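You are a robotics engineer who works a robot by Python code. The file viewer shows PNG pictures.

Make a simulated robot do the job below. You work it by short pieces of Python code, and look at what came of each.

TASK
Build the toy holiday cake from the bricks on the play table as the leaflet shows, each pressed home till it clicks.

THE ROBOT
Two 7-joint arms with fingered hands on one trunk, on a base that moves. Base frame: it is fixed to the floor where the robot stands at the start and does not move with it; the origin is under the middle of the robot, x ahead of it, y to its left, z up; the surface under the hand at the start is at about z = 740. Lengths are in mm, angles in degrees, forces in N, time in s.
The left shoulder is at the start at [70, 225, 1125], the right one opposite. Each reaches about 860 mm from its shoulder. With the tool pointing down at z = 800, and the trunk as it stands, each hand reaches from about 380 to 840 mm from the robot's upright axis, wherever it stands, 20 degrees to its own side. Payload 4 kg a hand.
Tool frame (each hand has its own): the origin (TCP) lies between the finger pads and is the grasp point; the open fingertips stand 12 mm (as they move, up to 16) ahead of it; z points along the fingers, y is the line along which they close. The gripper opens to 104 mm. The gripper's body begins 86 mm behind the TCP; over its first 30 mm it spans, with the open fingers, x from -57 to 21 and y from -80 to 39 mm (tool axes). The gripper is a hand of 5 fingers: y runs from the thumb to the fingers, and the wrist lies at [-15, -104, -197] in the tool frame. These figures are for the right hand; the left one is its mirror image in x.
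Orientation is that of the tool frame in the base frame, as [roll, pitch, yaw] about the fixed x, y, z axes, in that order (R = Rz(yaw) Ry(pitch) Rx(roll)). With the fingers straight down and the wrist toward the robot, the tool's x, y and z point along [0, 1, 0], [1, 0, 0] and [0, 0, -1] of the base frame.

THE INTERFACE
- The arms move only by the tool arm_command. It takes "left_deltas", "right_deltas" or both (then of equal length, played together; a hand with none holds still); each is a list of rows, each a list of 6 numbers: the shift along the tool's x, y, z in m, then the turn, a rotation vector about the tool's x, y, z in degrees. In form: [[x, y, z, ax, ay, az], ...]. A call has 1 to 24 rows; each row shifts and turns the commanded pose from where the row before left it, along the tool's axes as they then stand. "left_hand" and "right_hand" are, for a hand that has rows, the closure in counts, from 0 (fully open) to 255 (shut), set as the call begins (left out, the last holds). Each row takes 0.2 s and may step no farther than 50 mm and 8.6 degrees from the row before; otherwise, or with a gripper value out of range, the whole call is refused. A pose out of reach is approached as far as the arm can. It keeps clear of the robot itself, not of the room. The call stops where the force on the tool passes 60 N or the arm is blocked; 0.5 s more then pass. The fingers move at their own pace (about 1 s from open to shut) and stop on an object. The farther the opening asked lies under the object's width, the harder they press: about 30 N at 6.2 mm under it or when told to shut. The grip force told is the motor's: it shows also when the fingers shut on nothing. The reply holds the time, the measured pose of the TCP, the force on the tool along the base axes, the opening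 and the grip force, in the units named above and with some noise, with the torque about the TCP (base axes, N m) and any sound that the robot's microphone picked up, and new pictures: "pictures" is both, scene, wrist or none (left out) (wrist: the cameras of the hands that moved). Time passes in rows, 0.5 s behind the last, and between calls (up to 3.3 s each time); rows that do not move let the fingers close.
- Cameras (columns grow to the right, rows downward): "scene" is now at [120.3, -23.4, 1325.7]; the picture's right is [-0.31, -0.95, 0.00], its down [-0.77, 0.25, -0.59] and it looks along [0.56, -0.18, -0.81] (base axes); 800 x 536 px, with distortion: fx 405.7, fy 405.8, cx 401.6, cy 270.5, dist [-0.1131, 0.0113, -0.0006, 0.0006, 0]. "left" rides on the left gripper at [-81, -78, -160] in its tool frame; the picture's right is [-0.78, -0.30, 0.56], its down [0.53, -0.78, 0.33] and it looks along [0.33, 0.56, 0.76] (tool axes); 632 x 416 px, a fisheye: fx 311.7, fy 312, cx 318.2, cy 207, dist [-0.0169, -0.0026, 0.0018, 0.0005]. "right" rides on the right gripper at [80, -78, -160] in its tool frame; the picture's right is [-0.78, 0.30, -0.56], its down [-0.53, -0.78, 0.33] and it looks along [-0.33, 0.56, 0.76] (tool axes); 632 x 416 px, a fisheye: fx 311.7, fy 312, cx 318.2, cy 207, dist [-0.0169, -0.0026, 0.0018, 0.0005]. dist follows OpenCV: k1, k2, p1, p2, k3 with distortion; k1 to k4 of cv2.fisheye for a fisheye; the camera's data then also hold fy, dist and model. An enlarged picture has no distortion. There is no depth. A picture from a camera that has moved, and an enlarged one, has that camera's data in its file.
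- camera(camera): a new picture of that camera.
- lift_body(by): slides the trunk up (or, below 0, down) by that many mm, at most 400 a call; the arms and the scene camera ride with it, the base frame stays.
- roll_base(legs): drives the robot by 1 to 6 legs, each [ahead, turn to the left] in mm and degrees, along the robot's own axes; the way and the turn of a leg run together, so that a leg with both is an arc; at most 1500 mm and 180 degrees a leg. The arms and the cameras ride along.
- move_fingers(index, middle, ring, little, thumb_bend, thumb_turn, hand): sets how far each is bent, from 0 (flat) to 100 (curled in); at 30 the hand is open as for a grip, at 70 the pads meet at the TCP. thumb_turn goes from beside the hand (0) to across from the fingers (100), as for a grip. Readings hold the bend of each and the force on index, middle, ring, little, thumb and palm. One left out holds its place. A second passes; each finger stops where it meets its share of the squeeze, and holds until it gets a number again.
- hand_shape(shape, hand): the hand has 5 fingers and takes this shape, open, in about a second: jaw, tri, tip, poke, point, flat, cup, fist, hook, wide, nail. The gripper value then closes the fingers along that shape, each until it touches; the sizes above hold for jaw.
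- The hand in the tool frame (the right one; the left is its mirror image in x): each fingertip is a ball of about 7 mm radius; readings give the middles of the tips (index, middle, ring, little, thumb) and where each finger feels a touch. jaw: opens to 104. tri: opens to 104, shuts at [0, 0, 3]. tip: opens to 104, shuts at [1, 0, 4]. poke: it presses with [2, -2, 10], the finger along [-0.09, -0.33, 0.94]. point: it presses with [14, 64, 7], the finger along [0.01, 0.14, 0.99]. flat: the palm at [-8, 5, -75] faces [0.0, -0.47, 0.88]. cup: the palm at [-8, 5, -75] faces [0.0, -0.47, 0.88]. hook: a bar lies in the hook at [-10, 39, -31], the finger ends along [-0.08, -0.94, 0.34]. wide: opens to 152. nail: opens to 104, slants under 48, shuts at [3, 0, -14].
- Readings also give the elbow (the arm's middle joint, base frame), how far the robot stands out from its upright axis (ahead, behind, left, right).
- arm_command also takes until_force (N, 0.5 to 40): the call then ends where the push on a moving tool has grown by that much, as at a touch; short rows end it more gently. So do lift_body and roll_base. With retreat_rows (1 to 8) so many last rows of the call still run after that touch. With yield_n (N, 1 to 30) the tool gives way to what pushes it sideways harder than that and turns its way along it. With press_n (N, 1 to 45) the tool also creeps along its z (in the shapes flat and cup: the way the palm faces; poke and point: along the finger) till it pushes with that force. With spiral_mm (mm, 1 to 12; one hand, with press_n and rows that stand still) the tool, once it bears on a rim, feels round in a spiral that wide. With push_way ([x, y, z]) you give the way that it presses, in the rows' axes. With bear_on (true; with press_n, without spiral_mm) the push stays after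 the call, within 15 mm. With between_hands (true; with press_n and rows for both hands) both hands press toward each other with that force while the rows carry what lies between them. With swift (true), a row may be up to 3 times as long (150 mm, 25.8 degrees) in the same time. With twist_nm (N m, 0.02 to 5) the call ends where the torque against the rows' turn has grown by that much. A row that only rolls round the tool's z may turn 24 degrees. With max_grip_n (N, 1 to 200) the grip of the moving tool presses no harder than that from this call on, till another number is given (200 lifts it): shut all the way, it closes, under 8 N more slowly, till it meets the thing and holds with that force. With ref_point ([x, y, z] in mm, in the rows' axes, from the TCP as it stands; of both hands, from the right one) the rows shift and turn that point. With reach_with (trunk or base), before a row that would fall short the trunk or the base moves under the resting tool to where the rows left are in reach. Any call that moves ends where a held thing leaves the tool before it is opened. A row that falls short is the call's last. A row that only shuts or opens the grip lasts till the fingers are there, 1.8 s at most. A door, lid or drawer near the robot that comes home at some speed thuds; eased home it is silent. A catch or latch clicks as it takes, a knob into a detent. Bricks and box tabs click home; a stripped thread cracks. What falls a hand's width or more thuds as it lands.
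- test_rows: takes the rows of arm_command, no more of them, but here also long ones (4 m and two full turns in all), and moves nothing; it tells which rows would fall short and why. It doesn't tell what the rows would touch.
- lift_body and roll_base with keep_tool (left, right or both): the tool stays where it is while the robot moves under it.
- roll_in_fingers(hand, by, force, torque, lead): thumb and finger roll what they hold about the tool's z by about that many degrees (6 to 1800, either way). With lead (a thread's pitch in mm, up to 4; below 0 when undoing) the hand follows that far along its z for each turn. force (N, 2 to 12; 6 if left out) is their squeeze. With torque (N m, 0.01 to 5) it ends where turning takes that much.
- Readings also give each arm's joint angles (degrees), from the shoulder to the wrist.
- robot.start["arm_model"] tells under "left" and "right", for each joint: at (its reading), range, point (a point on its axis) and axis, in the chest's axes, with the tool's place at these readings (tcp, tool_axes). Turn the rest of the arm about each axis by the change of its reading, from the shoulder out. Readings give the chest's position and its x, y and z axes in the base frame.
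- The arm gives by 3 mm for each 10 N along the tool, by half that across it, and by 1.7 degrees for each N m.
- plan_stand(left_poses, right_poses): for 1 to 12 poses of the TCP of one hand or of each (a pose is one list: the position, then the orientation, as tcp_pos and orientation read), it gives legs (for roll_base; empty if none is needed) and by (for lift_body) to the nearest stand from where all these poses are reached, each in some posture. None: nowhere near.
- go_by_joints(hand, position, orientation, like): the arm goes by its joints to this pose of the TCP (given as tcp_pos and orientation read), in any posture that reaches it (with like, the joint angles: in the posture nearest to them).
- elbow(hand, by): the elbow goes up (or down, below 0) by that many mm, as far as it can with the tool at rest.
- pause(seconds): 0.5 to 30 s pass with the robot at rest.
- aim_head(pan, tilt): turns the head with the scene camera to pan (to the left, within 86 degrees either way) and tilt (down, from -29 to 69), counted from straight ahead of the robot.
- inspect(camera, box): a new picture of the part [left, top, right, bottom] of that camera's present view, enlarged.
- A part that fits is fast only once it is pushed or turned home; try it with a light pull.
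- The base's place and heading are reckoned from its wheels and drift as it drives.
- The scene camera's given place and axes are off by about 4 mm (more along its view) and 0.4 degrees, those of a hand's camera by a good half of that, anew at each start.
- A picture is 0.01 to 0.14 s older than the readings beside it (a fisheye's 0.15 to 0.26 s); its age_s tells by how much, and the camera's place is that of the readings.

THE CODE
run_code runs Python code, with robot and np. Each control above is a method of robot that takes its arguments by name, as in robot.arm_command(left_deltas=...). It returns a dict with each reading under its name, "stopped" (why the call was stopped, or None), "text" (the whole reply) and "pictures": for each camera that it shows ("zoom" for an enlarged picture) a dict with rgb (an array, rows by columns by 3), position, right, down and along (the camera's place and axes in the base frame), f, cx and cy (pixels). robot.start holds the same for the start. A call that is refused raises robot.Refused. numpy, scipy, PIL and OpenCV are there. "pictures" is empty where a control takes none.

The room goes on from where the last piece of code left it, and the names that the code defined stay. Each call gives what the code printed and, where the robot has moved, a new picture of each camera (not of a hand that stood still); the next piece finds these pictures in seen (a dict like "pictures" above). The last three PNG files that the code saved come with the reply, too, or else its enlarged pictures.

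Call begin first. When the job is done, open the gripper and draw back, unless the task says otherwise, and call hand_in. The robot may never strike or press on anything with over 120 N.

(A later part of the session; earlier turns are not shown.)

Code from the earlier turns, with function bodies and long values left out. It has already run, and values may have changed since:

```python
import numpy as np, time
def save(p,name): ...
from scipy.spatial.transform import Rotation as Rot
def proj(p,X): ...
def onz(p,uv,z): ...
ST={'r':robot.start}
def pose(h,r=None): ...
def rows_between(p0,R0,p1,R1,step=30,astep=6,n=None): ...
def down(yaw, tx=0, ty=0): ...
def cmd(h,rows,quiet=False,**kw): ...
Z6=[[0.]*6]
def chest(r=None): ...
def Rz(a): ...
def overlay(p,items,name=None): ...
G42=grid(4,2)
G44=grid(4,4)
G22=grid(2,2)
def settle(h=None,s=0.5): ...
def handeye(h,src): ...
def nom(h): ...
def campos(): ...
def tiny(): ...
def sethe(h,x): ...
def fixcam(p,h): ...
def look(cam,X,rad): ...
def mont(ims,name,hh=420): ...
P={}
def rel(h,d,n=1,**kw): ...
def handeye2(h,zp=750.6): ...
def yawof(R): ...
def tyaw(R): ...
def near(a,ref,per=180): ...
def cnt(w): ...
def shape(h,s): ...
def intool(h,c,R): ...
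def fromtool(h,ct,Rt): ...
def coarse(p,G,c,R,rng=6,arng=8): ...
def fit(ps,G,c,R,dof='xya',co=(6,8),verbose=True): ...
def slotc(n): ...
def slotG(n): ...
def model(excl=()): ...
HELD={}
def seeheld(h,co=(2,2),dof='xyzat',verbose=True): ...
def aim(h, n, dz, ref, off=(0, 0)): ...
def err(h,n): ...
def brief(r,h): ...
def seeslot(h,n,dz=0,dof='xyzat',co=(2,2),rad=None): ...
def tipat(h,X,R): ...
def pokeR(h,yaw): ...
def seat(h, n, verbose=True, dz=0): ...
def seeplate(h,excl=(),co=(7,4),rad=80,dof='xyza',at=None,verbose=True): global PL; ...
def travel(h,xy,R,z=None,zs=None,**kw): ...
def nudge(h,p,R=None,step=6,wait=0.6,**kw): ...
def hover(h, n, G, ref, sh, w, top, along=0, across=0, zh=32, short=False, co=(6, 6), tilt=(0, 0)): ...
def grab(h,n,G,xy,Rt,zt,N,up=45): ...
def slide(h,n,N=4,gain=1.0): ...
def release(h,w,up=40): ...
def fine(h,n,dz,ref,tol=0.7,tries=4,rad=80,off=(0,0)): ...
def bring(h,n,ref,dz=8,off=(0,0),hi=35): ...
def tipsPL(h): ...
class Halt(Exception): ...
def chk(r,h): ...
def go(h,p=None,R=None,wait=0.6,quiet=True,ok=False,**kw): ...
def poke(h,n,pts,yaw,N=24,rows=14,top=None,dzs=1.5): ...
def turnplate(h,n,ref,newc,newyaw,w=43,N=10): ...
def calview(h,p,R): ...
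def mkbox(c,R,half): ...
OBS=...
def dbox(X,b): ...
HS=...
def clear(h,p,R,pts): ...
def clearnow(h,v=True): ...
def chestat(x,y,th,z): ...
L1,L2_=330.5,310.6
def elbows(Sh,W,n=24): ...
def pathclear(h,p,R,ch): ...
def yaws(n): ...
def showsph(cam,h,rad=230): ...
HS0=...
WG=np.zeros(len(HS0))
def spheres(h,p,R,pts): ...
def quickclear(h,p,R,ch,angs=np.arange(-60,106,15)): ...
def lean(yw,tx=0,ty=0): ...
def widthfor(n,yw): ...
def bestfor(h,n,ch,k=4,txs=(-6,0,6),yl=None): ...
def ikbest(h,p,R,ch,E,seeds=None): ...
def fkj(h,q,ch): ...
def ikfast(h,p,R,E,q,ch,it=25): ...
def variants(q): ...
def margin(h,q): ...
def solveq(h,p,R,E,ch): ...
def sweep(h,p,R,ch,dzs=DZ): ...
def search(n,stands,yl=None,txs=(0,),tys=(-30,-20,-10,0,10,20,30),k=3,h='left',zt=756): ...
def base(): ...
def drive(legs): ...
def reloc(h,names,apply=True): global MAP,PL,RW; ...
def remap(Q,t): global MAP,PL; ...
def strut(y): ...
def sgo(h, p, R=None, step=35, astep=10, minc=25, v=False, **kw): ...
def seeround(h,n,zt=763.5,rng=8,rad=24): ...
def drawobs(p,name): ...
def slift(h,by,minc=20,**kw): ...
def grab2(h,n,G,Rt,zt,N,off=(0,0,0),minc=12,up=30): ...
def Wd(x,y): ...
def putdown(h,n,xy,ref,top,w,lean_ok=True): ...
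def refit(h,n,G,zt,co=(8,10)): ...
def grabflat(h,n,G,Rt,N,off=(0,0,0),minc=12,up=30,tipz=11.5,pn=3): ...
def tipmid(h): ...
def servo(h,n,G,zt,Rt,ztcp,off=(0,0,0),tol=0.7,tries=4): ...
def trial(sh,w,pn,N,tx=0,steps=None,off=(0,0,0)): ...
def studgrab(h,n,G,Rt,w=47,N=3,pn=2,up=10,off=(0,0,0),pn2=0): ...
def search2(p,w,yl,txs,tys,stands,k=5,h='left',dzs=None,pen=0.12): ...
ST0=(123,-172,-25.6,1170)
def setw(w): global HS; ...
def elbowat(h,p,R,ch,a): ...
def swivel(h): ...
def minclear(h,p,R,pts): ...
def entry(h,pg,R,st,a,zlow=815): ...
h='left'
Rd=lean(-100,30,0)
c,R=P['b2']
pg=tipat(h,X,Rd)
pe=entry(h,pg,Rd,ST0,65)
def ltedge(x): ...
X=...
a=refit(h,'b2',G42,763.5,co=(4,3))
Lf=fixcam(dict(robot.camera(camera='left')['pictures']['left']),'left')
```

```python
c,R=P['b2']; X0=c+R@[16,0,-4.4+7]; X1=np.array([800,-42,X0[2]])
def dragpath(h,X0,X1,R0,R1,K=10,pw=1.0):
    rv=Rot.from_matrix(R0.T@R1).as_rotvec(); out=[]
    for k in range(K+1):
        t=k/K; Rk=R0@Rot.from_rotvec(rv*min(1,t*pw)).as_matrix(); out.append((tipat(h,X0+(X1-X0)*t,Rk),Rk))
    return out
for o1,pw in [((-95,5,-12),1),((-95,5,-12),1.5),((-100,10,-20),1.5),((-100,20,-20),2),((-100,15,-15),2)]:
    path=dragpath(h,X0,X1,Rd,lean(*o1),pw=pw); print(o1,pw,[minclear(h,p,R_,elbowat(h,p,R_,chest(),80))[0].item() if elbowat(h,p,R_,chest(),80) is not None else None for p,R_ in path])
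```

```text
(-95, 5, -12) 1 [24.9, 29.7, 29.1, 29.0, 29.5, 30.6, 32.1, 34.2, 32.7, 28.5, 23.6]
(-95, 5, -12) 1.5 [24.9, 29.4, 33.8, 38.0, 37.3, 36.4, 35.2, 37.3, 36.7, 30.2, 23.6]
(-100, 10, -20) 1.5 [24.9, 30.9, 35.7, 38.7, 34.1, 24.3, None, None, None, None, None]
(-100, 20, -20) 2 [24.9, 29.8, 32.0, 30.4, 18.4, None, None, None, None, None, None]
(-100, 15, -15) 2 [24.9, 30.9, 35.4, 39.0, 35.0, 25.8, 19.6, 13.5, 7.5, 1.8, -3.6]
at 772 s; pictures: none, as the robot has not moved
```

```python
X1=np.array([800,-36,X0[2]])
sgo(h,tipat(h,X0+[0,0,14],Rd),Rd,step=15,minc=15,until_force=4)
a=refit(h,'b2',G42,763.5,co=(3,3)); c,R=P['b2']; X0=c+R@[16,0,-4.4+7]
pm,Rm=pose(h); chk(rel(h,tipat(h,X0+[0,0,5],Rm)-pm,n=3,until_force=3,quiet=True),h)
pw=[float(v) for v in Rm.T@[0,0,-1]]; r=cmd(h,Z6*12,press_n=2.5,push_way=pw)
def tipw(h):
    pm,Rm=pose(h); return pm+Rm@np.array(ST['r'][h+'_fingertips'][0])
print('tip',tipw(h),X0); clearnow(h)
def drag(h,X1,R1,K=4,pw=1.0,pn=2.0):
    Xs=tipw(h); X1=np.r_[X1[:2],Xs[2]]; path=dragpath(h,Xs,X1,pose(h)[1],R1,K=K,pw=pw)
    for k in range(1,K+1):
        rows=rows_between(*path[k-1],*path[k],n=8); way=[float(v) for v in pose(h)[1].T@[0,0,-1]]
        r=chk(cmd(h,rows,press_n=pn,push_way=way,quiet=True),h); print(tipw(h),r[h+'_wrist_force'],r[h+'_finger forces'][0],end=' ')
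        if clearnow(h)<12: raise Halt('tight')
drag(h,X1,lean(-95,5,-12),K=5,pw=1.4)
chk(rel(h,[3,3,35],n=6,quiet=True),h); settle(); clearnow(h)
z=look(h,[795,-20,760],75); save(z,'a0.png')
```

```text
least 26 clear [('ltable', 26, 13), ('board', 28, 20), ('lstuff', 66, 17)] q [66.1, 61.2, -82.6, 67.0, 91.7, -70.5, -70.7] elbow [553.0, 184.1, 1100.7]
fit [783.84  60.03 762.89] [ 0.    0.   -2.39] {'n': 179, 'studs': 8, 'mad': 0.03, 'r': 2.9, 'sc': 0.46}
l t=777.9 p=[801.5, 56.0, 769.1] F=[0.6, 0.2, 4.6] w=0.0 gf=0.1 ff=[4.4, 0.1, 0.0, 0.0, 0.0, 0.0] {'left_mean force': [0.02, 0.07, 1.57], 'left_touch': [[-4.3, 1.8, 10.3], None, None, None, None], 'stops so far': 2}
tip [799.73  59.12 767.11] [799.83  59.37 765.49]
clear [('ltable', 25, 13), ('board', 31, 20), ('lstuff', 62, 17)] q [64.6, 60.3, -82.6, 65.5, 91.7, -69.1, -71.6] elbow [554.0, 176.1, 1089.6]
[799.23  37.59 769.46] [-0.2, -0.1, 2.5] 2.2 clear [('ltable', 34, 14), ('board', 35, 20), ('lstuff', 64, 17)] q [63.7, 58.0, -79.3, 59.3, 99.1, -71.6, -75.5] elbow [559.1, 166.8, 1084.7]
[800.2   18.09 767.58] [0.6, 0.4, 1.5] 2.0 clear [('ltable', 40, 17), ('board', 43, 20), ('lstuff', 66, 17)] q [62.6, 54.4, -76.1, 51.4, 105.8, -75.3, -79.5] elbow [564.2, 150.8, 1075.5]
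[800.18  -3.02 767.78] [0.2, 0.1, 2.6] 2.2 clear [('ltable', 38, 17), ('board', 46, 25), ('lstuff', 61, 18)] q [61.5, 50.8, -72.7, 43.3, 111.6, -78.8, -83.0] elbow [571.7, 133.0, 1066.8]
[801.27 -16.99 767.6 ] [0.0, 0.6, 2.1] 2.6 clear [('board', 36, 25), ('ltable', 43, 17), ('lstuff', 61, 19)] q [61.0, 47.8, -70.8, 38.6, 114.1, -80.4, -84.1] elbow [574.4, 120.4, 1059.4]
[800.89 -40.33 767.52] [-0.8, 1.6, 3.0] 3.2 clear [('board', 24, 25), ('ltable', 62, 17), ('stL', 64, 0)] q [61.4, 46.6, -70.6, 39.6, 113.2, -79.6, -81.9] elbow [574.6, 112.2, 1057.3]
clear [('board', 35, 20), ('ltable', 73, 17), ('stL', 79, 0)] q [63.6, 49.5, -69.7, 44.2, 112.3, -81.8, -78.3] elbow [575.4, 125.3, 1073.0]
at 790 s; pictures: scene, left, a0.png
```

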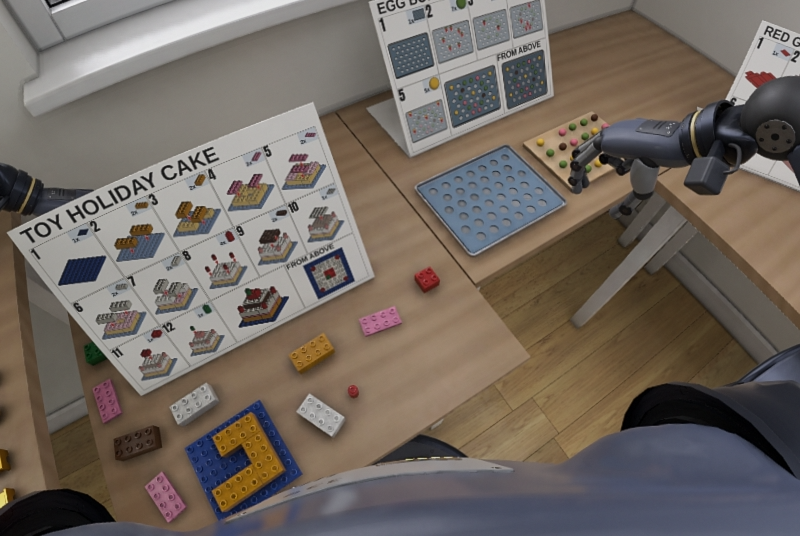

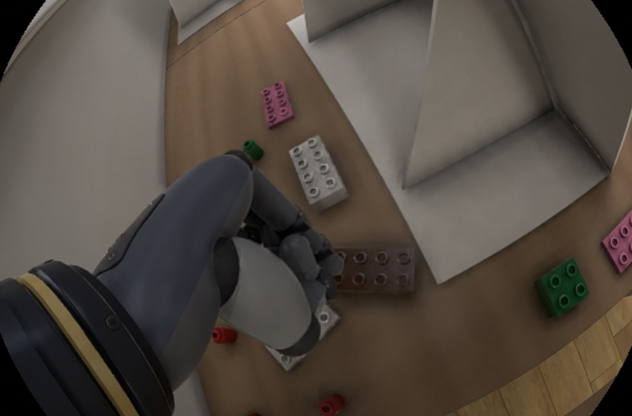

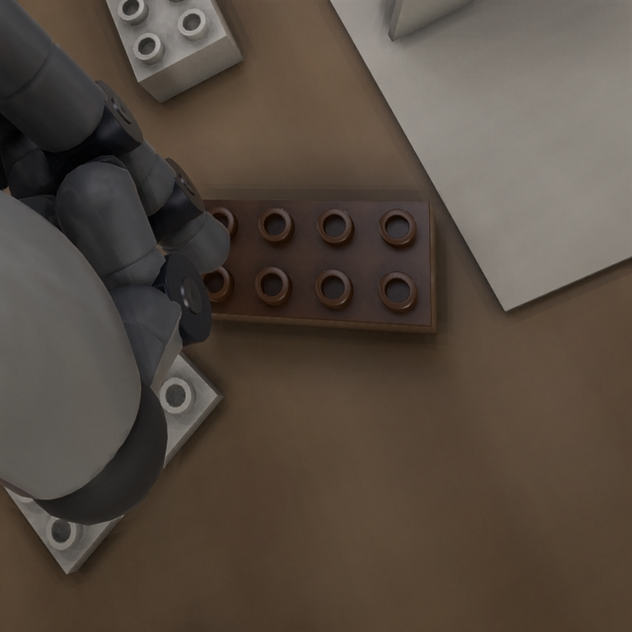

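```python
print('foot corner',onz(z,[505,310],743),'(was 751.5, 3.1)')
c=onz(z,[305,257],763.5); c,R,sc=coarse(z,G42,c,Rz(-33),4,15); P['b2']=(c,R); refit(h,'b2',G42,763.5,co=(3,3))
c,R=P['top']; Rt=lean(near(yawof(R),-80,90),0,0)
sgo(h,[835,-30,830],lean(-85,0,-5),step=25,minc=20,until_force=5)
shape(h,'tri'); cmd(h,Z6*2,grip=cnt(47),quiet=True); setw(47)
sgo(h,[c[0],c[1],790],Rt,step=25,minc=20,until_force=5)
a=refit(h,'top',G44,750.7,co=(4,3)); mont([a],'a0.png',400)
```

```text
foot corner [752.31   4.2  743.  ] (was 751.5, 3.1)
fit [789.02 -28.88 763.19] [  0.     0.   -31.82] {'n': 172, 'studs': 7, 'mad': 0.05, 'r': 2.99, 'sc': 0.49}
least 34 clear [('board', 34, 20), ('dough', 66, 24), ('sill', 75, 16)] q [62.1, 55.0, -65.3, 50.3, 114.1, -73.0, -73.7] elbow [566.4, 155.7, 1081.4]
least 33 clear [('board', 39, 20), ('ltable', 51, 17), ('wall', 63, 8)] q [58.0, 54.6, -67.1, 51.3, 112.2, -54.8, -64.5] elbow [560.2, 155.6, 1068.0]
fit [869.04 -32.61 750.9 ] [ 0.    0.   19.82] {'n': 353, 'studs': 15, 'mad': 0.02, 'r': 2.91, 'sc': 0.46}
at 800 s; pictures: scene, left, a0.png
```

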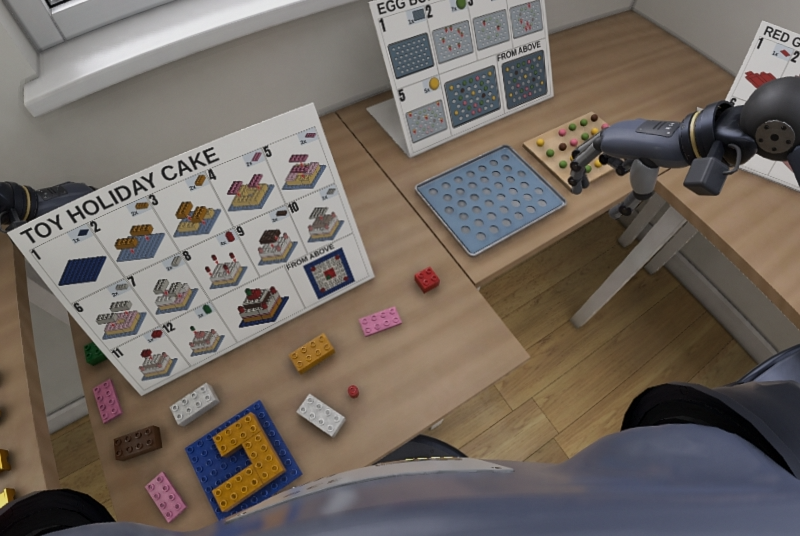

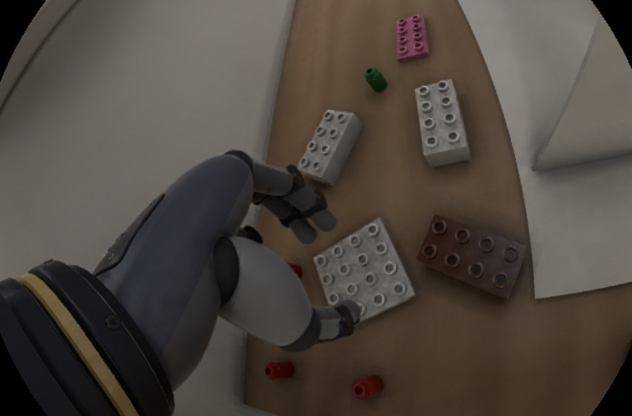

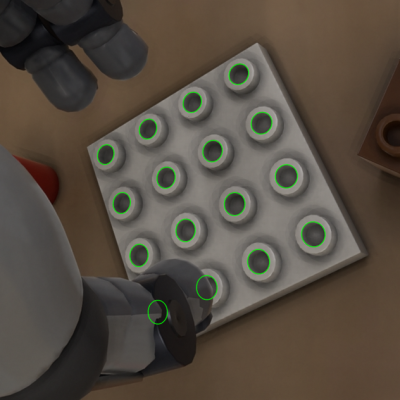

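```python
cb,Rb=P['b2']; ax=Rb[:,0]*np.sign(Rb[0,0]); print(swivel(h))
for al in (8,14):
    for yw in (-85,-95,-105,-115):
        out=[]
        for ty in (0,-5):
            for zz,w in ((795,47),(770,76)):
                setw(w); p=np.r_[(cb+ax*al)[:2],zz]; R_=lean(yw,0,ty); pts=elbowat(h,p,R_,chest(),90); out.append(minclear(h,p,R_,pts) if pts is not None else None)
        print(al,yw,[(int(o[0]),o[1],o[2]) if o else None for o in out])
setw(47)
```

```text
92.0
8 -85 [(9, 'board', 20), (15, 'board', 20), (16, 'board', 20), (23, 'board', 20)]
8 -95 [(28, 'board', 20), (34, 'board', 20), (33, 'board', 20), (40, 'board', 20)]
8 -105 [(46, 'board', 20), (39, 'stL', 0), (46, 'board', 24), (39, 'stL', 0)]
8 -115 [(44, 'board', 24), (32, 'stL', 0), (34, 'board', 25), (24, 'board', 25)]
14 -85 [(9, 'board', 20), (16, 'board', 20), (16, 'board', 20), (24, 'board', 20)]
14 -95 [(28, 'board', 20), (35, 'board', 20), (34, 'board', 20), (42, 'board', 20)]
14 -105 [(47, 'board', 20), (44, 'stL', 0), (44, 'board', 24), (37, 'board', 25)]
14 -115 [(41, 'board', 24), (35, 'board', 25), (29, 'board', 25), (18, 'board', 25)]
at 800 s; pictures: none, as the robot has not moved
```

```python
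Rt=lean(near(yawof(P['top'][1]),-80,90),0,0)
a=studgrab(h,'top',G44,Rt,up=5); clearnow(h)
pm,Rm=pose(h); go(h,pm,down(-100),astep=1.3); brief(ST['r'],h); clearnow(h); b=seeheld(h,co=(4,4)); mont([a,b],'a0.png',400)
```

```text
fit [869.12 -32.55 750.93] [ 0.    0.   19.85] {'n': 340, 'studs': 14, 'mad': 0.02, 'r': 2.91, 'sc': 0.46}
fit [869.4  -32.11 750.91] [ 0.    0.   19.72] {'n': 340, 'studs': 14, 'mad': 0.02, 'r': 2.9, 'sc': 0.44}
fit [869.5  -32.33 750.09] [ 0.    0.   19.82] {'n': 340, 'studs': 14, 'mad': 0.02, 'r': 2.91, 'sc': 0.44}
off [-0.27  0.21 -1.01]
l t=807.5 p=[870.7, -33.0, 760.1] F=[0.6, -0.3, 2.3] w=47.5 gf=0.0 ff=[0.9, 0.9, 0.1, 0.1, 0.1, 0.0] {'left_mean force': [-0.08, 0.04, 0.37], 'left_touch': [[-7.5, 27.7, 8.6], [8.3, 28.2, 8.9], None, None, None], 'stops so far': 2}
l t=810.4 p=[872.5, -33.1, 762.1] F=[-0.6, 0.7, 2.3] w=35.6 gf=2.8 ff=[2.0, 2.9, 0.1, 0.0, 4.1, 0.1] {'left_mean force': [0.14, -0.33, 2.37], 'left_touch': [[-10.0, 20.7, 10.8], [6.7, 21.9, 11.3], None, None, [0.9, -34.4, 11.6]], 'stops so far': 2}
    [[-9.0, 21.4, 3.9], [9.5, 24.2, 4.4]] [-0.4, -31.2, 3.0]
l t=814.7 p=[868.9, -32.5, 766.6] F=[-0.6, 0.2, -0.5] w=35.5 gf=2.7 ff=[1.7, 2.0, 0.0, 0.0, 3.9, 0.0] {'left_mean force': [0.11, 0.05, -0.19], 'left_touch': [[-9.6, 21.1, 12.1], [6.9, 22.4, 11.0], None, None, [-0.5, -33.6, 12.3]], 'stops so far': 2}
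held in tool [ 0.36 -7.6  10.6 ] rpy [ 0.34  0.29 17.35] (14, 0.01)
plate z 756.0245357070744
clear [('ltable', 39, 17), ('board', 50, 24), ('lstuff', 54, 19)] q [56.3, 51.5, -65.5, 46.1, 112.8, -55.6, -68.3] elbow [562.4, 140.6, 1052.1]
!! off target [-4.7 -2.1  0.1] 4.4
l t=820.6 p=[864.2, -34.6, 766.7] F=[-0.5, 0.6, 0.9] w=35.5 gf=2.8 ff=[1.6, 1.8, 0.1, 0.0, 3.7, 0.0] {'left_touch': [[-10.5, 21.1, 12.0], [7.0, 22.4, 11.9], None, None, [-0.2, -33.1, 12.2]], 'stops so far': 2}
Traceback (most recent call last):
  File "code96", line 4, in <module>
    pm,Rm=pose(h); go(h,pm,down(-100),astep=1.3); brief(ST['r'],h); clearnow(h); b=seeheld(h,co=(4,4)); mont([a,b],'a0.png',400)
                   ~~^^^^^^^^^^^^^^^^^^^^^^^^^^^
  File "code48", line 13, in go
    if np.linalg.norm(pose(h)[0]-p)>8 or np.degrees(Rot.from_matrix(pose(h)[1].T@R).magnitude())>4: raise Halt('fell short')
                                                                                                    ^^^^^^^^^^^^^^^^^^^^^^^^
Halt: fell short
at 821 s; pictures: scene, left, 1159_zoom.png, 1163_zoom.png, 1169_zoom.png
```

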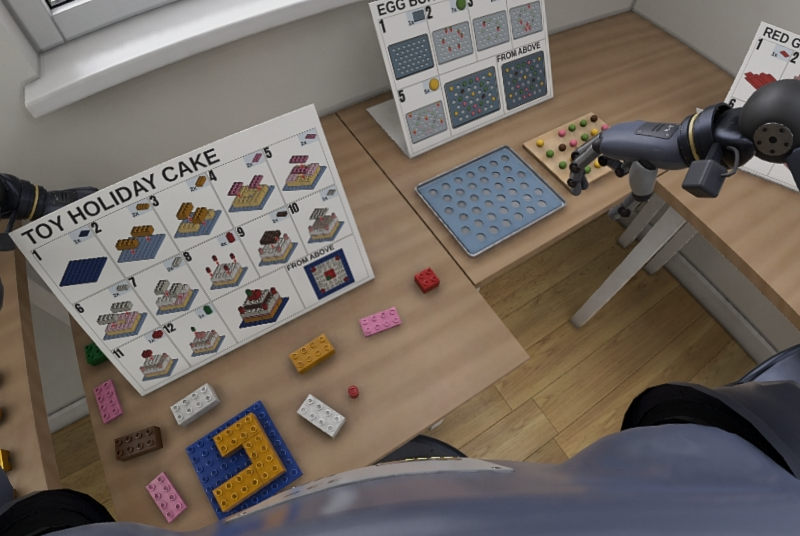

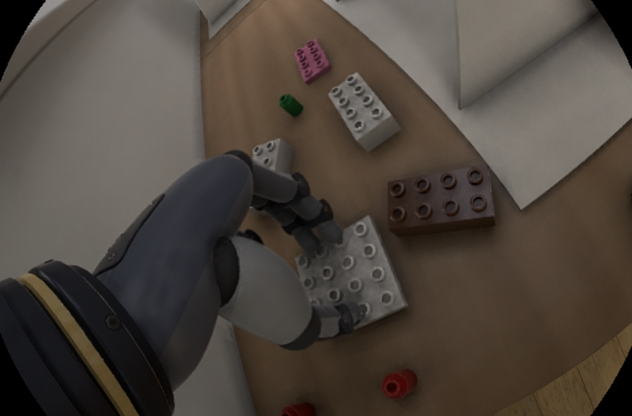

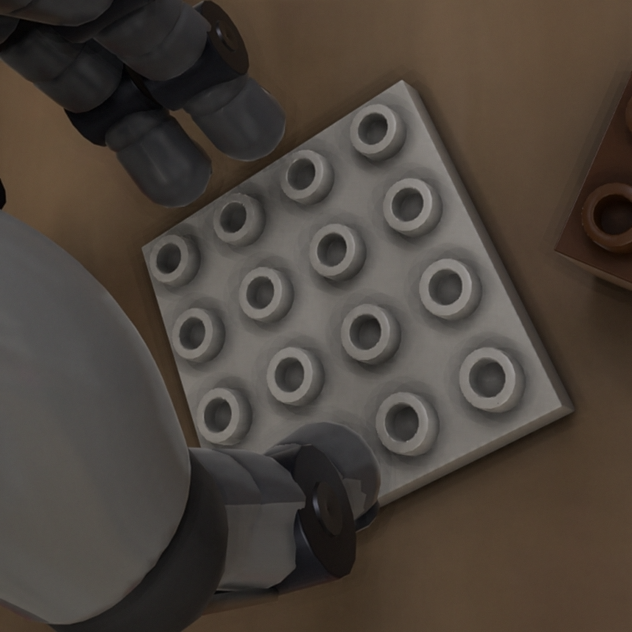

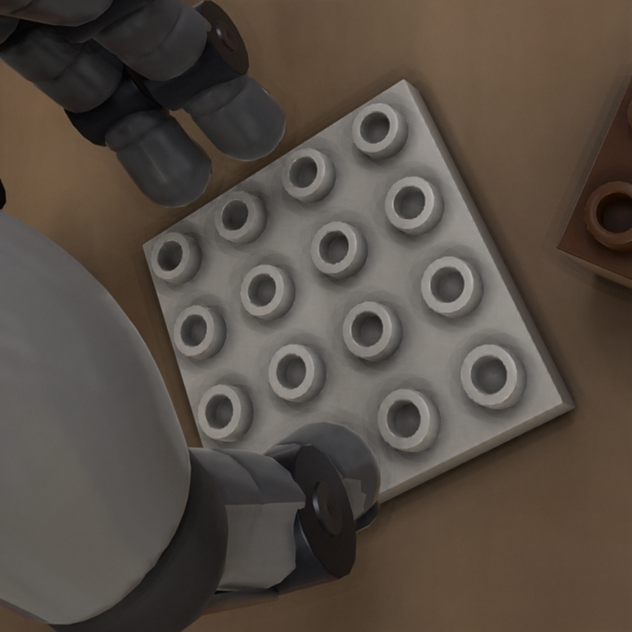

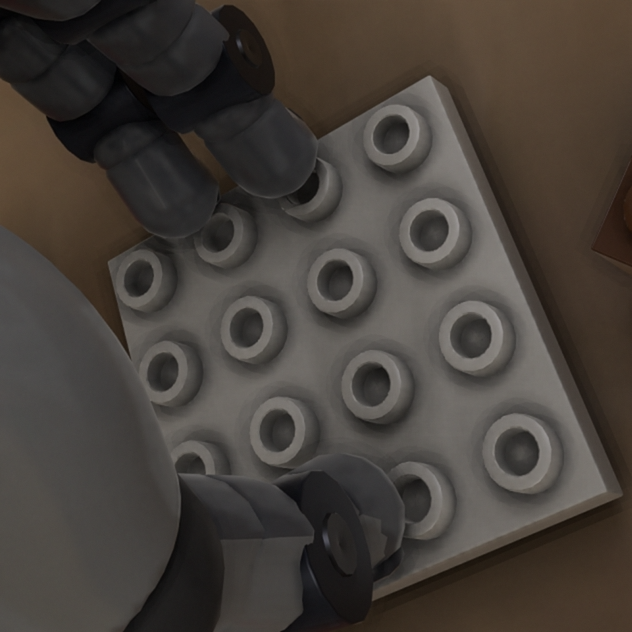

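```python
settle(); clearnow(h); print(tyaw(pose(h)[1]), ST['r']['text'][-250:]); seeheld(h,co=(3,3))
Rt=down(-97); pm,Rm=pose(h)
go(h,[pm[0]-4,pm[1],797],Rt,step=2,astep=1); clearnow(h)
refit(h,'b2',G42,763.5,co=(3,3)); cb,Rb=P['b2']; ax=Rb[:,0]*np.sign(Rb[0,0]); tgt=cb+ax*10
ct=HELD[h][1]; p=np.r_[tgt[:2],0]-Rt@ct; p[2]=797
print(p,minclear(h,p,Rt,elbowat(h,p,Rt,chest(),90)))
go(h,p,Rt,step=3.5,astep=1); clearnow(h); a=seeheld(h,co=(3,3)); print(fromtool(h,*HELD[h][1:])[0],tgt); mont([a],'a0.png',400)
```

```text
clear [('board', -4, 26), ('ltable', 43, 17), ('lstuff', 55, 19)] q [66.5, 34.1, -67.9, 8.6, 115.9, -80.0, -106.7] elbow [594.0, 39.2, 1064.6]
-95.59930186688148  y, heading: [122.3, -171.2, -25.6]
stands out: [674.0, 270.0, 612.0, 623.0]
chest position: [124.6, -173.4, 1169.8]
chest axes: [[0.9014, -0.4331, -0.0002], [0.4331, 0.9014, 0.0], [0.0002, -0.0001, 1.0]]
head pan, tilt: [-10.1, 60.0]
stops so far: 2
held in tool [ 0.37 -7.73 10.45] rpy [ 0.44 -0.3  -7.91] (14, 0.02)
!! off target [  4.   -0.1 -30.1] 1.4
l t=821.4 p=[864.2, -34.8, 766.9] F=[-0.5, 0.5, -0.1] w=35.5 gf=3.0 ff=[1.5, 1.8, 0.0, 0.1, 3.8, 0.1] {'left_touch': [[-10.8, 20.8, 11.2], [7.7, 21.5, 12.3], None, None, [-0.3, -34.1, 11.5]], 'left hand out of reach, approached as far as the arm can': 'row 1 (row 1: the arm is stretched; short by 3.0 mm and 0.0 degrees)', 'stops so far': 2}
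Traceback (most recent call last):
  File "code97", line 4, in <module>
    go(h,[pm[0]-4,pm[1],797],Rt,step=2,astep=1); clearnow(h)
    ~~^^^^^^^^^^^^^^^^^^^^^^^^^^^^^^^^^^^^^^^^^
  File "code48", line 13, in go
    if np.linalg.norm(pose(h)[0]-p)>8 or np.degrees(Rot.from_matrix(pose(h)[1].T@R).magnitude())>4: raise Halt('fell short')
                                                                                                    ^^^^^^^^^^^^^^^^^^^^^^^^
Halt: fell short
at 821 s; pictures: scene, 1174_zoom.png
```

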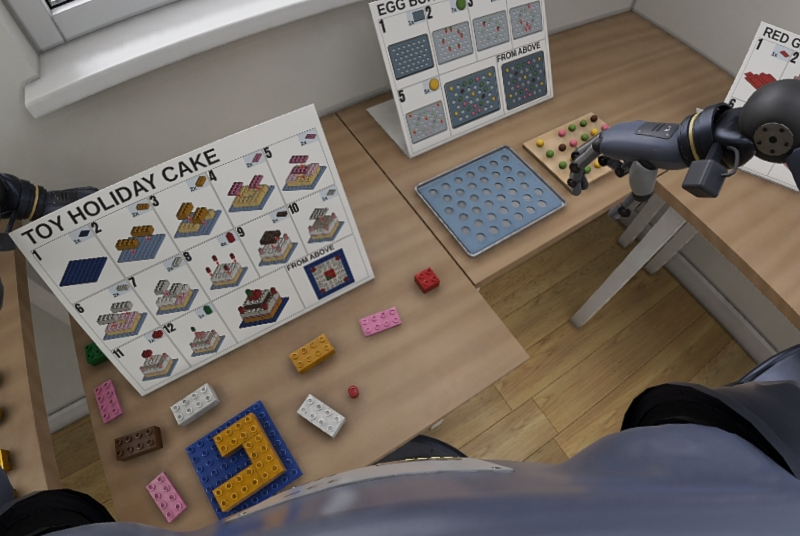

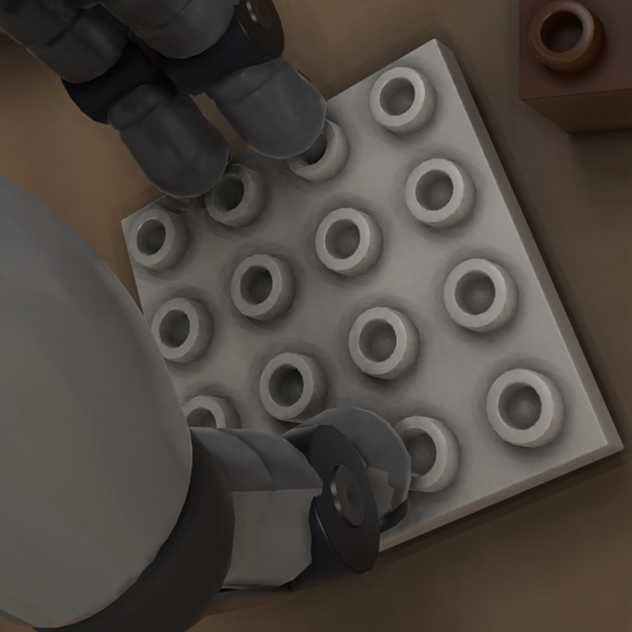

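```python
def slow(h,p,R,step=3,astep=1.3,K=3,minc=15):
    p0,R0=pose(h); rv=Rot.from_matrix(R0.T@R).as_rotvec()
    for k in range(1,K+1):
        go(h,p0+(np.array(p)-p0)*k/K,R0@Rot.from_rotvec(rv*k/K).as_matrix(),step=step,astep=astep,wait=0)
        if clearnow(h)<minc: raise Halt('tight')
    settle()
pm,Rm=pose(h); slow(h,pm+[0,3,8],down(-82),K=2,minc=-5)
print(swivel(h))
z=look(h,[745,-20,745],70); save(z,'a0.png'); print(proj(z,np.array([[752,3.5,743],[733.3,-79.8,743]])))
s=look('scene',[711,5,1003],40); save(s,'a1.png')
```

```text
clear [('board', 33, 25), ('ltable', 43, 17), ('lstuff', 57, 19)] q [61.8, 44.5, -67.6, 30.4, 116.9, -71.1, -91.9] elbow [576.5, 100.6, 1057.6]
clear [('ltable', 41, 17), ('board', 45, 25), ('lstuff', 56, 19)] q [59.5, 48.9, -67.2, 39.3, 116.4, -64.5, -82.1] elbow [568.2, 126.2, 1059.4]
96.0
[[305.74 403.61]
 [220.   136.77]]
at 825 s; pictures: scene, left, a0.png, a1.png
```

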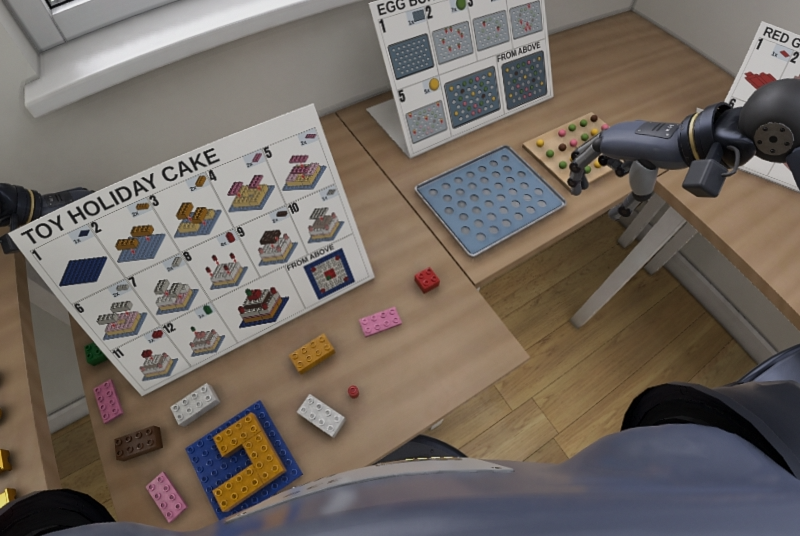

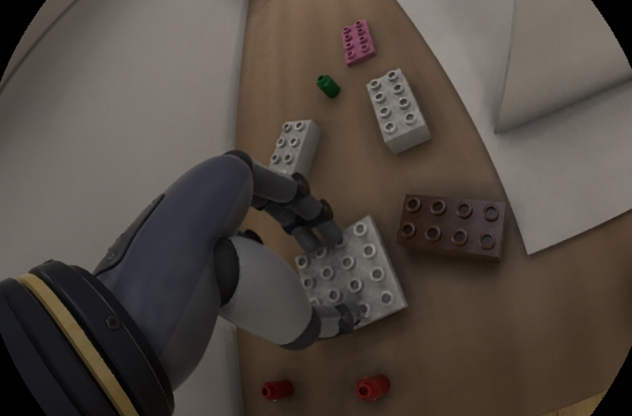

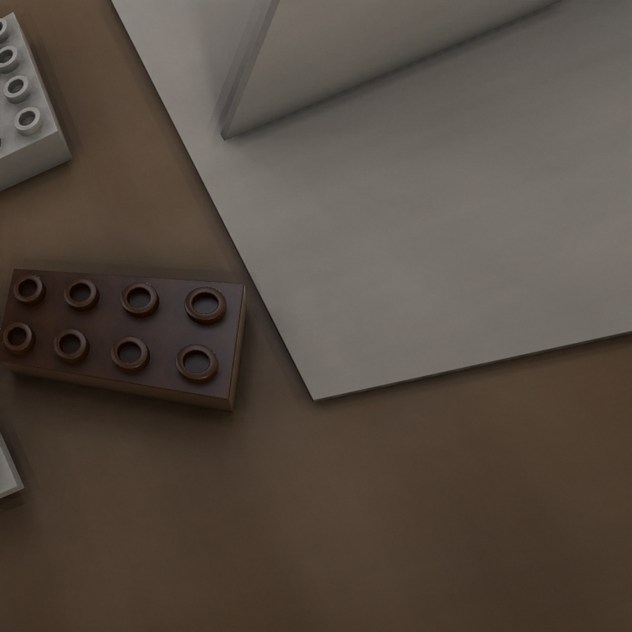

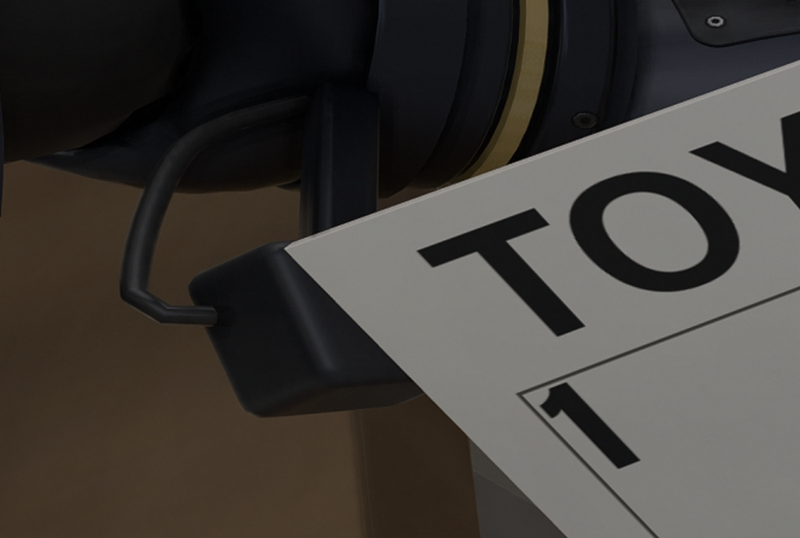

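```python
pm,Rm=pose(h); slow(h,[pm[0]-3,pm[1],797],Rm,step=2,K=1)
refit(h,'b2',G42,763.5,co=(3,3)); cb,Rb=P['b2']; ax=Rb[:,0]*np.sign(Rb[0,0]); tgt=cb+ax*9
Rt=down(-98); ct=HELD[h][1]; p=np.r_[tgt[:2],0]-Rt@ct; p[2]=795
slow(h,p,Rt,step=3.5,astep=1.0,K=4)
a=seeheld(h,co=(3,3)); print(fromtool(h,*HELD[h][1:])[0],tgt); mont([a],'a0.png',400)
```

```text
clear [('board', 46, 20), ('ltable', 56, 17), ('wall', 71, 8)] q [60.5, 52.2, -67.0, 45.6, 115.0, -64.8, -77.7] elbow [564.4, 143.6, 1070.8]
fit [788.04 -29.21 762.82] [  0.     0.   -31.81] {'n': 196, 'studs': 8, 'mad': 0.05, 'r': 2.99, 'sc': 0.5}
clear [('board', 37, 20), ('ltable', 59, 17), ('dough', 73, 24)] q [58.8, 54.6, -66.6, 51.1, 115.1, -65.1, -78.5] elbow [559.7, 154.4, 1067.6]
clear [('board', 36, 20), ('ltable', 61, 17), ('dough', 74, 24)] q [57.7, 55.7, -66.2, 53.9, 115.5, -66.6, -80.8] elbow [555.6, 158.7, 1069.3]
clear [('board', 30, 20), ('ltable', 63, 17), ('stL', 71, 0)] q [56.1, 57.7, -65.9, 58.7, 115.6, -66.8, -81.8] elbow [550.6, 172.9, 1066.9]
clear [('board', 25, 20), ('stL', 54, 0), ('ltable', 69, 17)] q [55.6, 58.6, -66.1, 62.0, 114.9, -68.1, -82.9] elbow [546.0, 174.8, 1071.9]
held in tool [ 0.5  -7.66 10.57] rpy [  0.72   0.11 -10.34] (14, 0.01)
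[795.75 -33.39 785.09] [795.69 -33.95 762.82]
at 834 s; pictures: scene, left, a0.png
```

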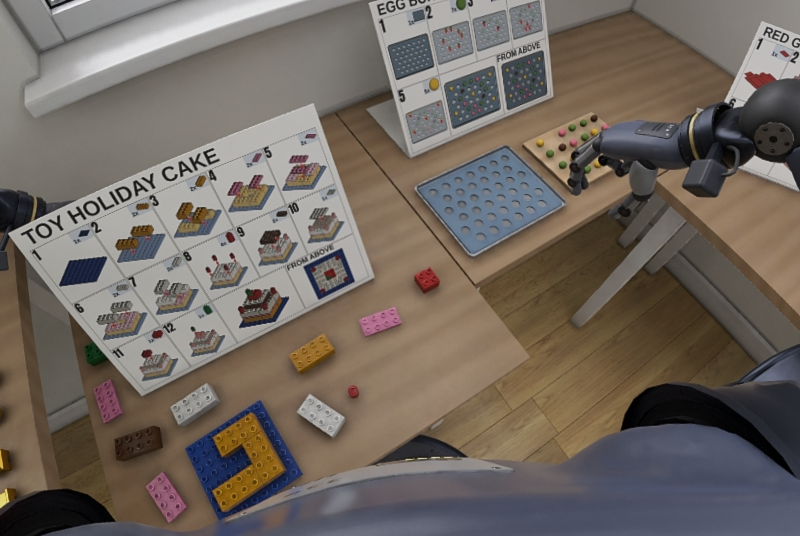

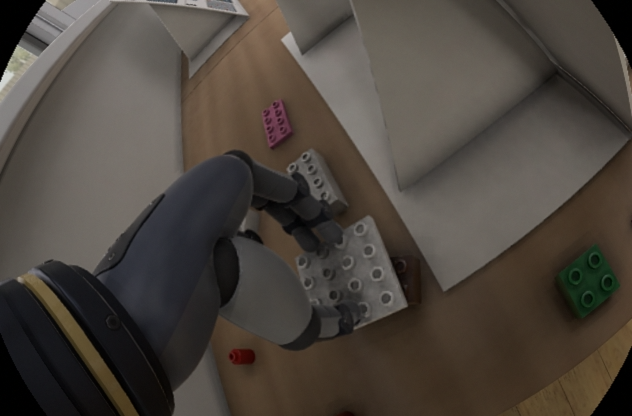

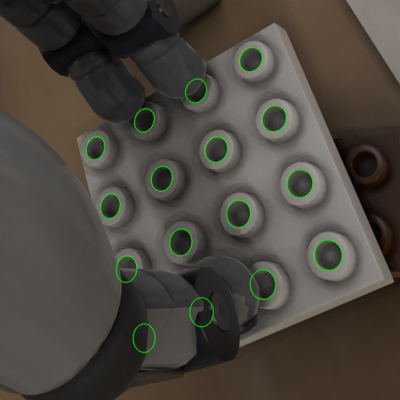

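```python
r=rel(h,[0,0,-7],n=5,quiet=True); r=cmd(h,Z6*14,press_n=1.2)
c,R=fromtool(h,*HELD[h][1:]); cmd(h,Z6*3,grip=cnt(76),quiet=True); HELD.pop(h); setw(76); settle()
z=look(h,c,55); c,R,i=fit(z,G44,c,R,dof='xyzat',co=(5,5)); P['top']=(c,R); a=overlay(z,[(G44,c,R)])
Rt=down(near(yawof(R),-98,90)); p=c+[0,0,-4.4-3.2-0.4+3.5]; print(p,pose(h)[0])
r=go(h,p,Rt,step=2.5,until_force=2.5); clearnow(h)
z=look(h,c,55); c,R,i=fit(z,G44,c,R,dof='xyzat',co=(3,3)); print('in tool',intool(h,c,R)[0]); mont([a,overlay(z,[(G44,c,R)])],'a0.png',400)
```

```text
l t=838.7 p=[794.6, -41.2, 783.6] F=[-1.3, 0.7, 1.1] w=35.5 gf=3.2 ff=[1.5, 2.1, 0.0, 0.1, 4.4, 0.0] {'left_mean force': [-0.04, 0.22, 0.45], 'left_touch': [[-10.1, 20.9, 12.0], [7.2, 22.4, 11.7], None, None, [1.4, -33.5, 11.8]], 'stops so far': 2}
fit [796.34 -34.53 772.98] [ 0.16 -0.03 -9.86] {'n': 360, 'studs': 15, 'mad': 0.03, 'r': 2.89, 'sc': 0.48}
[796.34 -34.53 768.48] [794.7 -41.3 783.4]
clear [('board', 43, 20), ('stL', 44, 0), ('ltable', 50, 17)] q [53.5, 55.8, -65.1, 55.8, 115.8, -69.1, -89.5] elbow [550.8, 166.1, 1059.0]
fit [795.69 -34.93 774.77] [ 0.15  0.03 -9.82] {'n': 318, 'studs': 13, 'mad': 0.03, 'r': 2.89, 'sc': 0.42}
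in tool [-0.01  0.54 -4.47]
at 843 s; pictures: scene, left, a0.png
```

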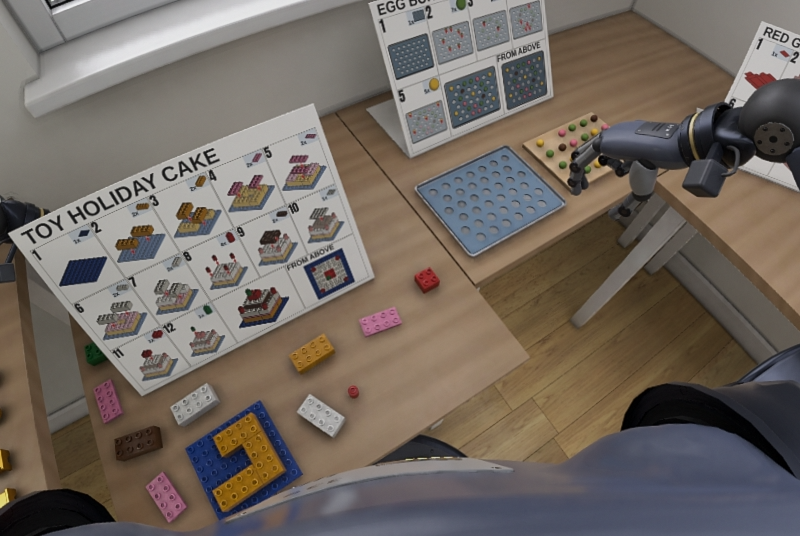

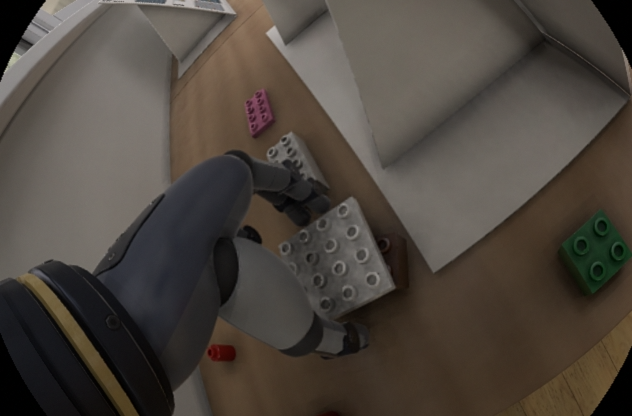

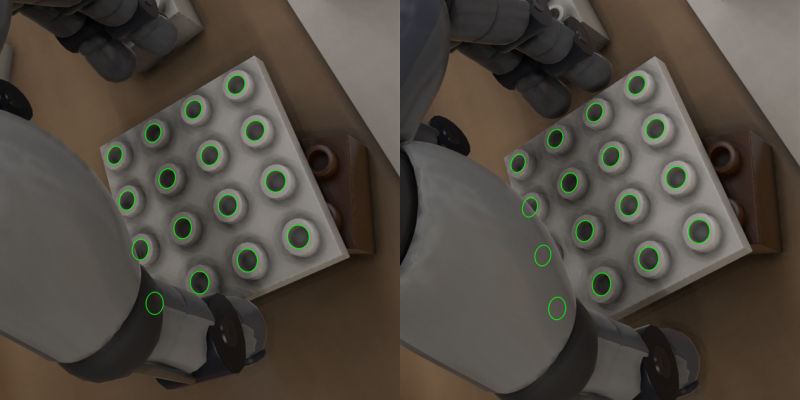

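```python
r=cmd(h,Z6*3,grip=255,max_grip_n=9); HELD[h]=(G44,)+intool(h,c,R)
chk(rel(h,[0,0,12],n=4,quiet=True),h); settle(s=2); brief(ST['r'],h); seeheld(h,co=(3,3))
for d in ([12,0,0],[-12,0,0]): chk(rel(h,d,n=1,quiet=True),h)
chk(cmd(h,[[0,0,0,0,0,-6],[0,0,0,0,0,6]],quiet=True),h)
settle(s=15); brief(ST['r'],h); a=seeheld(h,co=(3,3)); clearnow(h); mont([a],'a0.png',400)
```

```text
l t=844.7 p=[795.8, -34.4, 770.3] F=[-0.1, 0.0, -0.4] w=58.2 gf=8.9 ff=[4.5, 4.3, 0.0, 0.1, 8.6, 0.1] {'left_mean force': [-0.1, -0.05, -0.01], 'left_touch': [[-7.8, 30.9, 4.5], [9.0, 31.3, 4.1], None, None, [0.0, -33.1, 2.5]], 'stops so far': 2}
l t=848.0 p=[796.7, -34.4, 782.0] F=[0.7, -0.2, 0.2] w=58.2 gf=8.9 ff=[4.5, 4.2, 0.0, 0.1, 8.7, 0.0] {'left_mean force': [-0.05, 0.12, -0.22], 'left_touch': [[-8.8, 32.0, 4.1], [8.1, 30.6, 4.3], None, None, [-1.7, -33.2, 2.8]], 'stops so far': 2}
held in tool [-1.12 -1.96 -4.93] rpy [-0.3  -1.45 -8.43] (13, 0.02)
l t=865.1 p=[796.6, -33.8, 780.2] F=[0.5, -0.8, 0.6] w=57.6 gf=9.5 ff=[4.3, 4.8, 0.0, 0.1, 9.0, 0.1] {'left_mean force': [-0.02, -0.04, -0.06], 'left_touch': [[-8.0, 30.9, 2.9], [7.9, 30.9, 4.7], None, None, [0.3, -33.4, 2.9]], 'stops so far': 2}
held in tool [-0.92 -2.03 -5.06] rpy [-0.15 -0.84 -9.68] (13, 0.01)
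clear [('board', 42, 20), ('stL', 48, 0), ('ltable', 53, 17)] q [53.6, 56.5, -63.7, 57.3, 114.8, -70.4, -88.2] elbow [548.3, 167.1, 1059.7]
at 865 s; pictures: scene, left, a0.png
```

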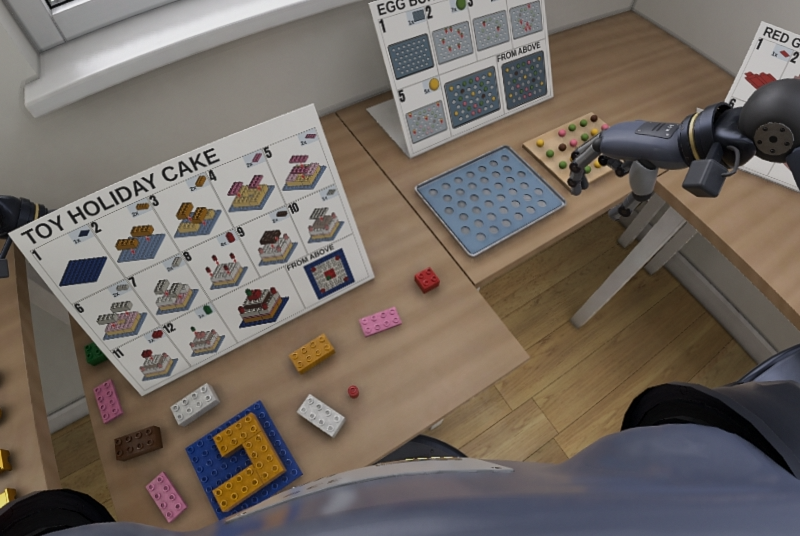

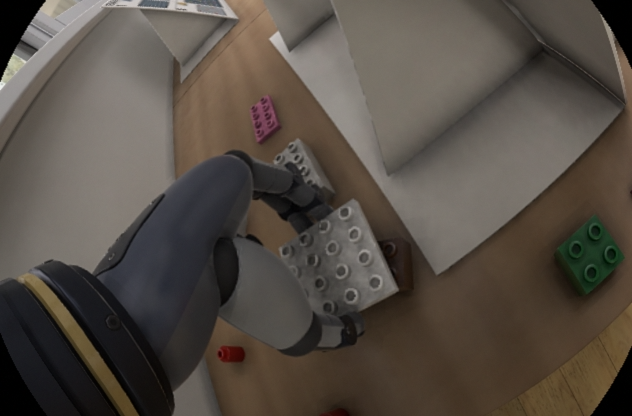

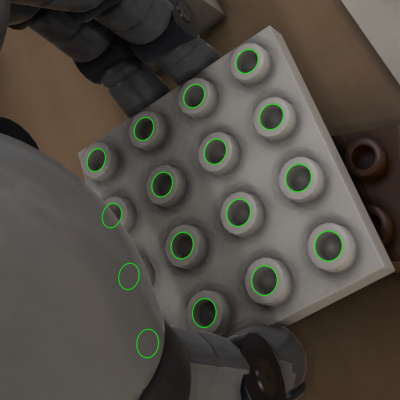

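```python
sgo(h,[815,-12,850],down(-95),step=25,minc=20,until_force=6)
slift(h,235)
refred=P['red'][0][:2].copy()
sgo(h,[590,-230,1085],down(-85),step=90); sgo(h,[refred[0]-20,refred[1]+10,900],down(-72),step=90); sgo(h,[refred[0]-25,refred[1]+50,850],down(-72),step=90)
refit(h,'red',G22,763.5,co=(4,3))
a=putdown(h,'top',P['red'][0][:2],-72,774.4,76); mont([a],'a0.png',400)
```

```text
least 41 clear [('ltable', 44, 12), ('board', 49, 20), ('dough', 54, 23)] q [59.9, 61.4, -63.4, 60.0, 114.9, -74.1, -80.7] elbow [547.6, 185.7, 1089.6]
sweep least (46, 'ltable', 12, 10)
chest z 1405.4 clear [('wall', 118, 19), ('board', 119, 0), ('sill', 125, 0)] q [60.0, 61.3, -63.8, 59.8, 115.0, -73.9, -80.8] elbow [545.8, 185.5, 1328.4]
least 59 clear [('board', 102, 0), ('stR', 143, 0), ('stL', 180, 1)] q [56.9, 59.7, -74.4, 119.5, 70.1, -49.4, -1.5] elbow [544.9, 182.4, 1306.2]
least 97 clear [('board', 131, 11), ('stR', 162, 16), ('stL', 205, 29)] q [35.7, 9.7, -81.5, 87.5, 15.4, -54.0, 37.5] elbow [476.4, -51.4, 1141.2]
least 98 clear [('board', 98, 11), ('stR', 120, 16), ('stL', 195, 27)] q [30.1, 14.8, -82.3, 86.6, 10.2, -46.9, 38.4] elbow [461.1, -12.8, 1125.5]
fit [ 450.58 -463.07  781.3 ] [ 0.    0.   -7.74] {'n': 32, 'studs': 2, 'mad': 0.05, 'r': 2.83, 'sc': 0.14}
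Traceback (most recent call last):
  File "code102", line 6, in <module>
    refit(h,'red',G22,763.5,co=(4,3))
    ~~~~~^^^^^^^^^^^^^^^^^^^^^^^^^^^^
  File "code74", line 6, in refit
    if not i or i['studs']<min(6,len(G)) or i['mad']>0.1: overlay(z,[(G,c,R)],'poor.png'); raise Halt('part fit poor')
                                                                                           ^^^^^^^^^^^^^^^^^^^^^^^^^^^
Halt: part fit poor
at 889 s; pictures: scene, right, left, poor.png
```

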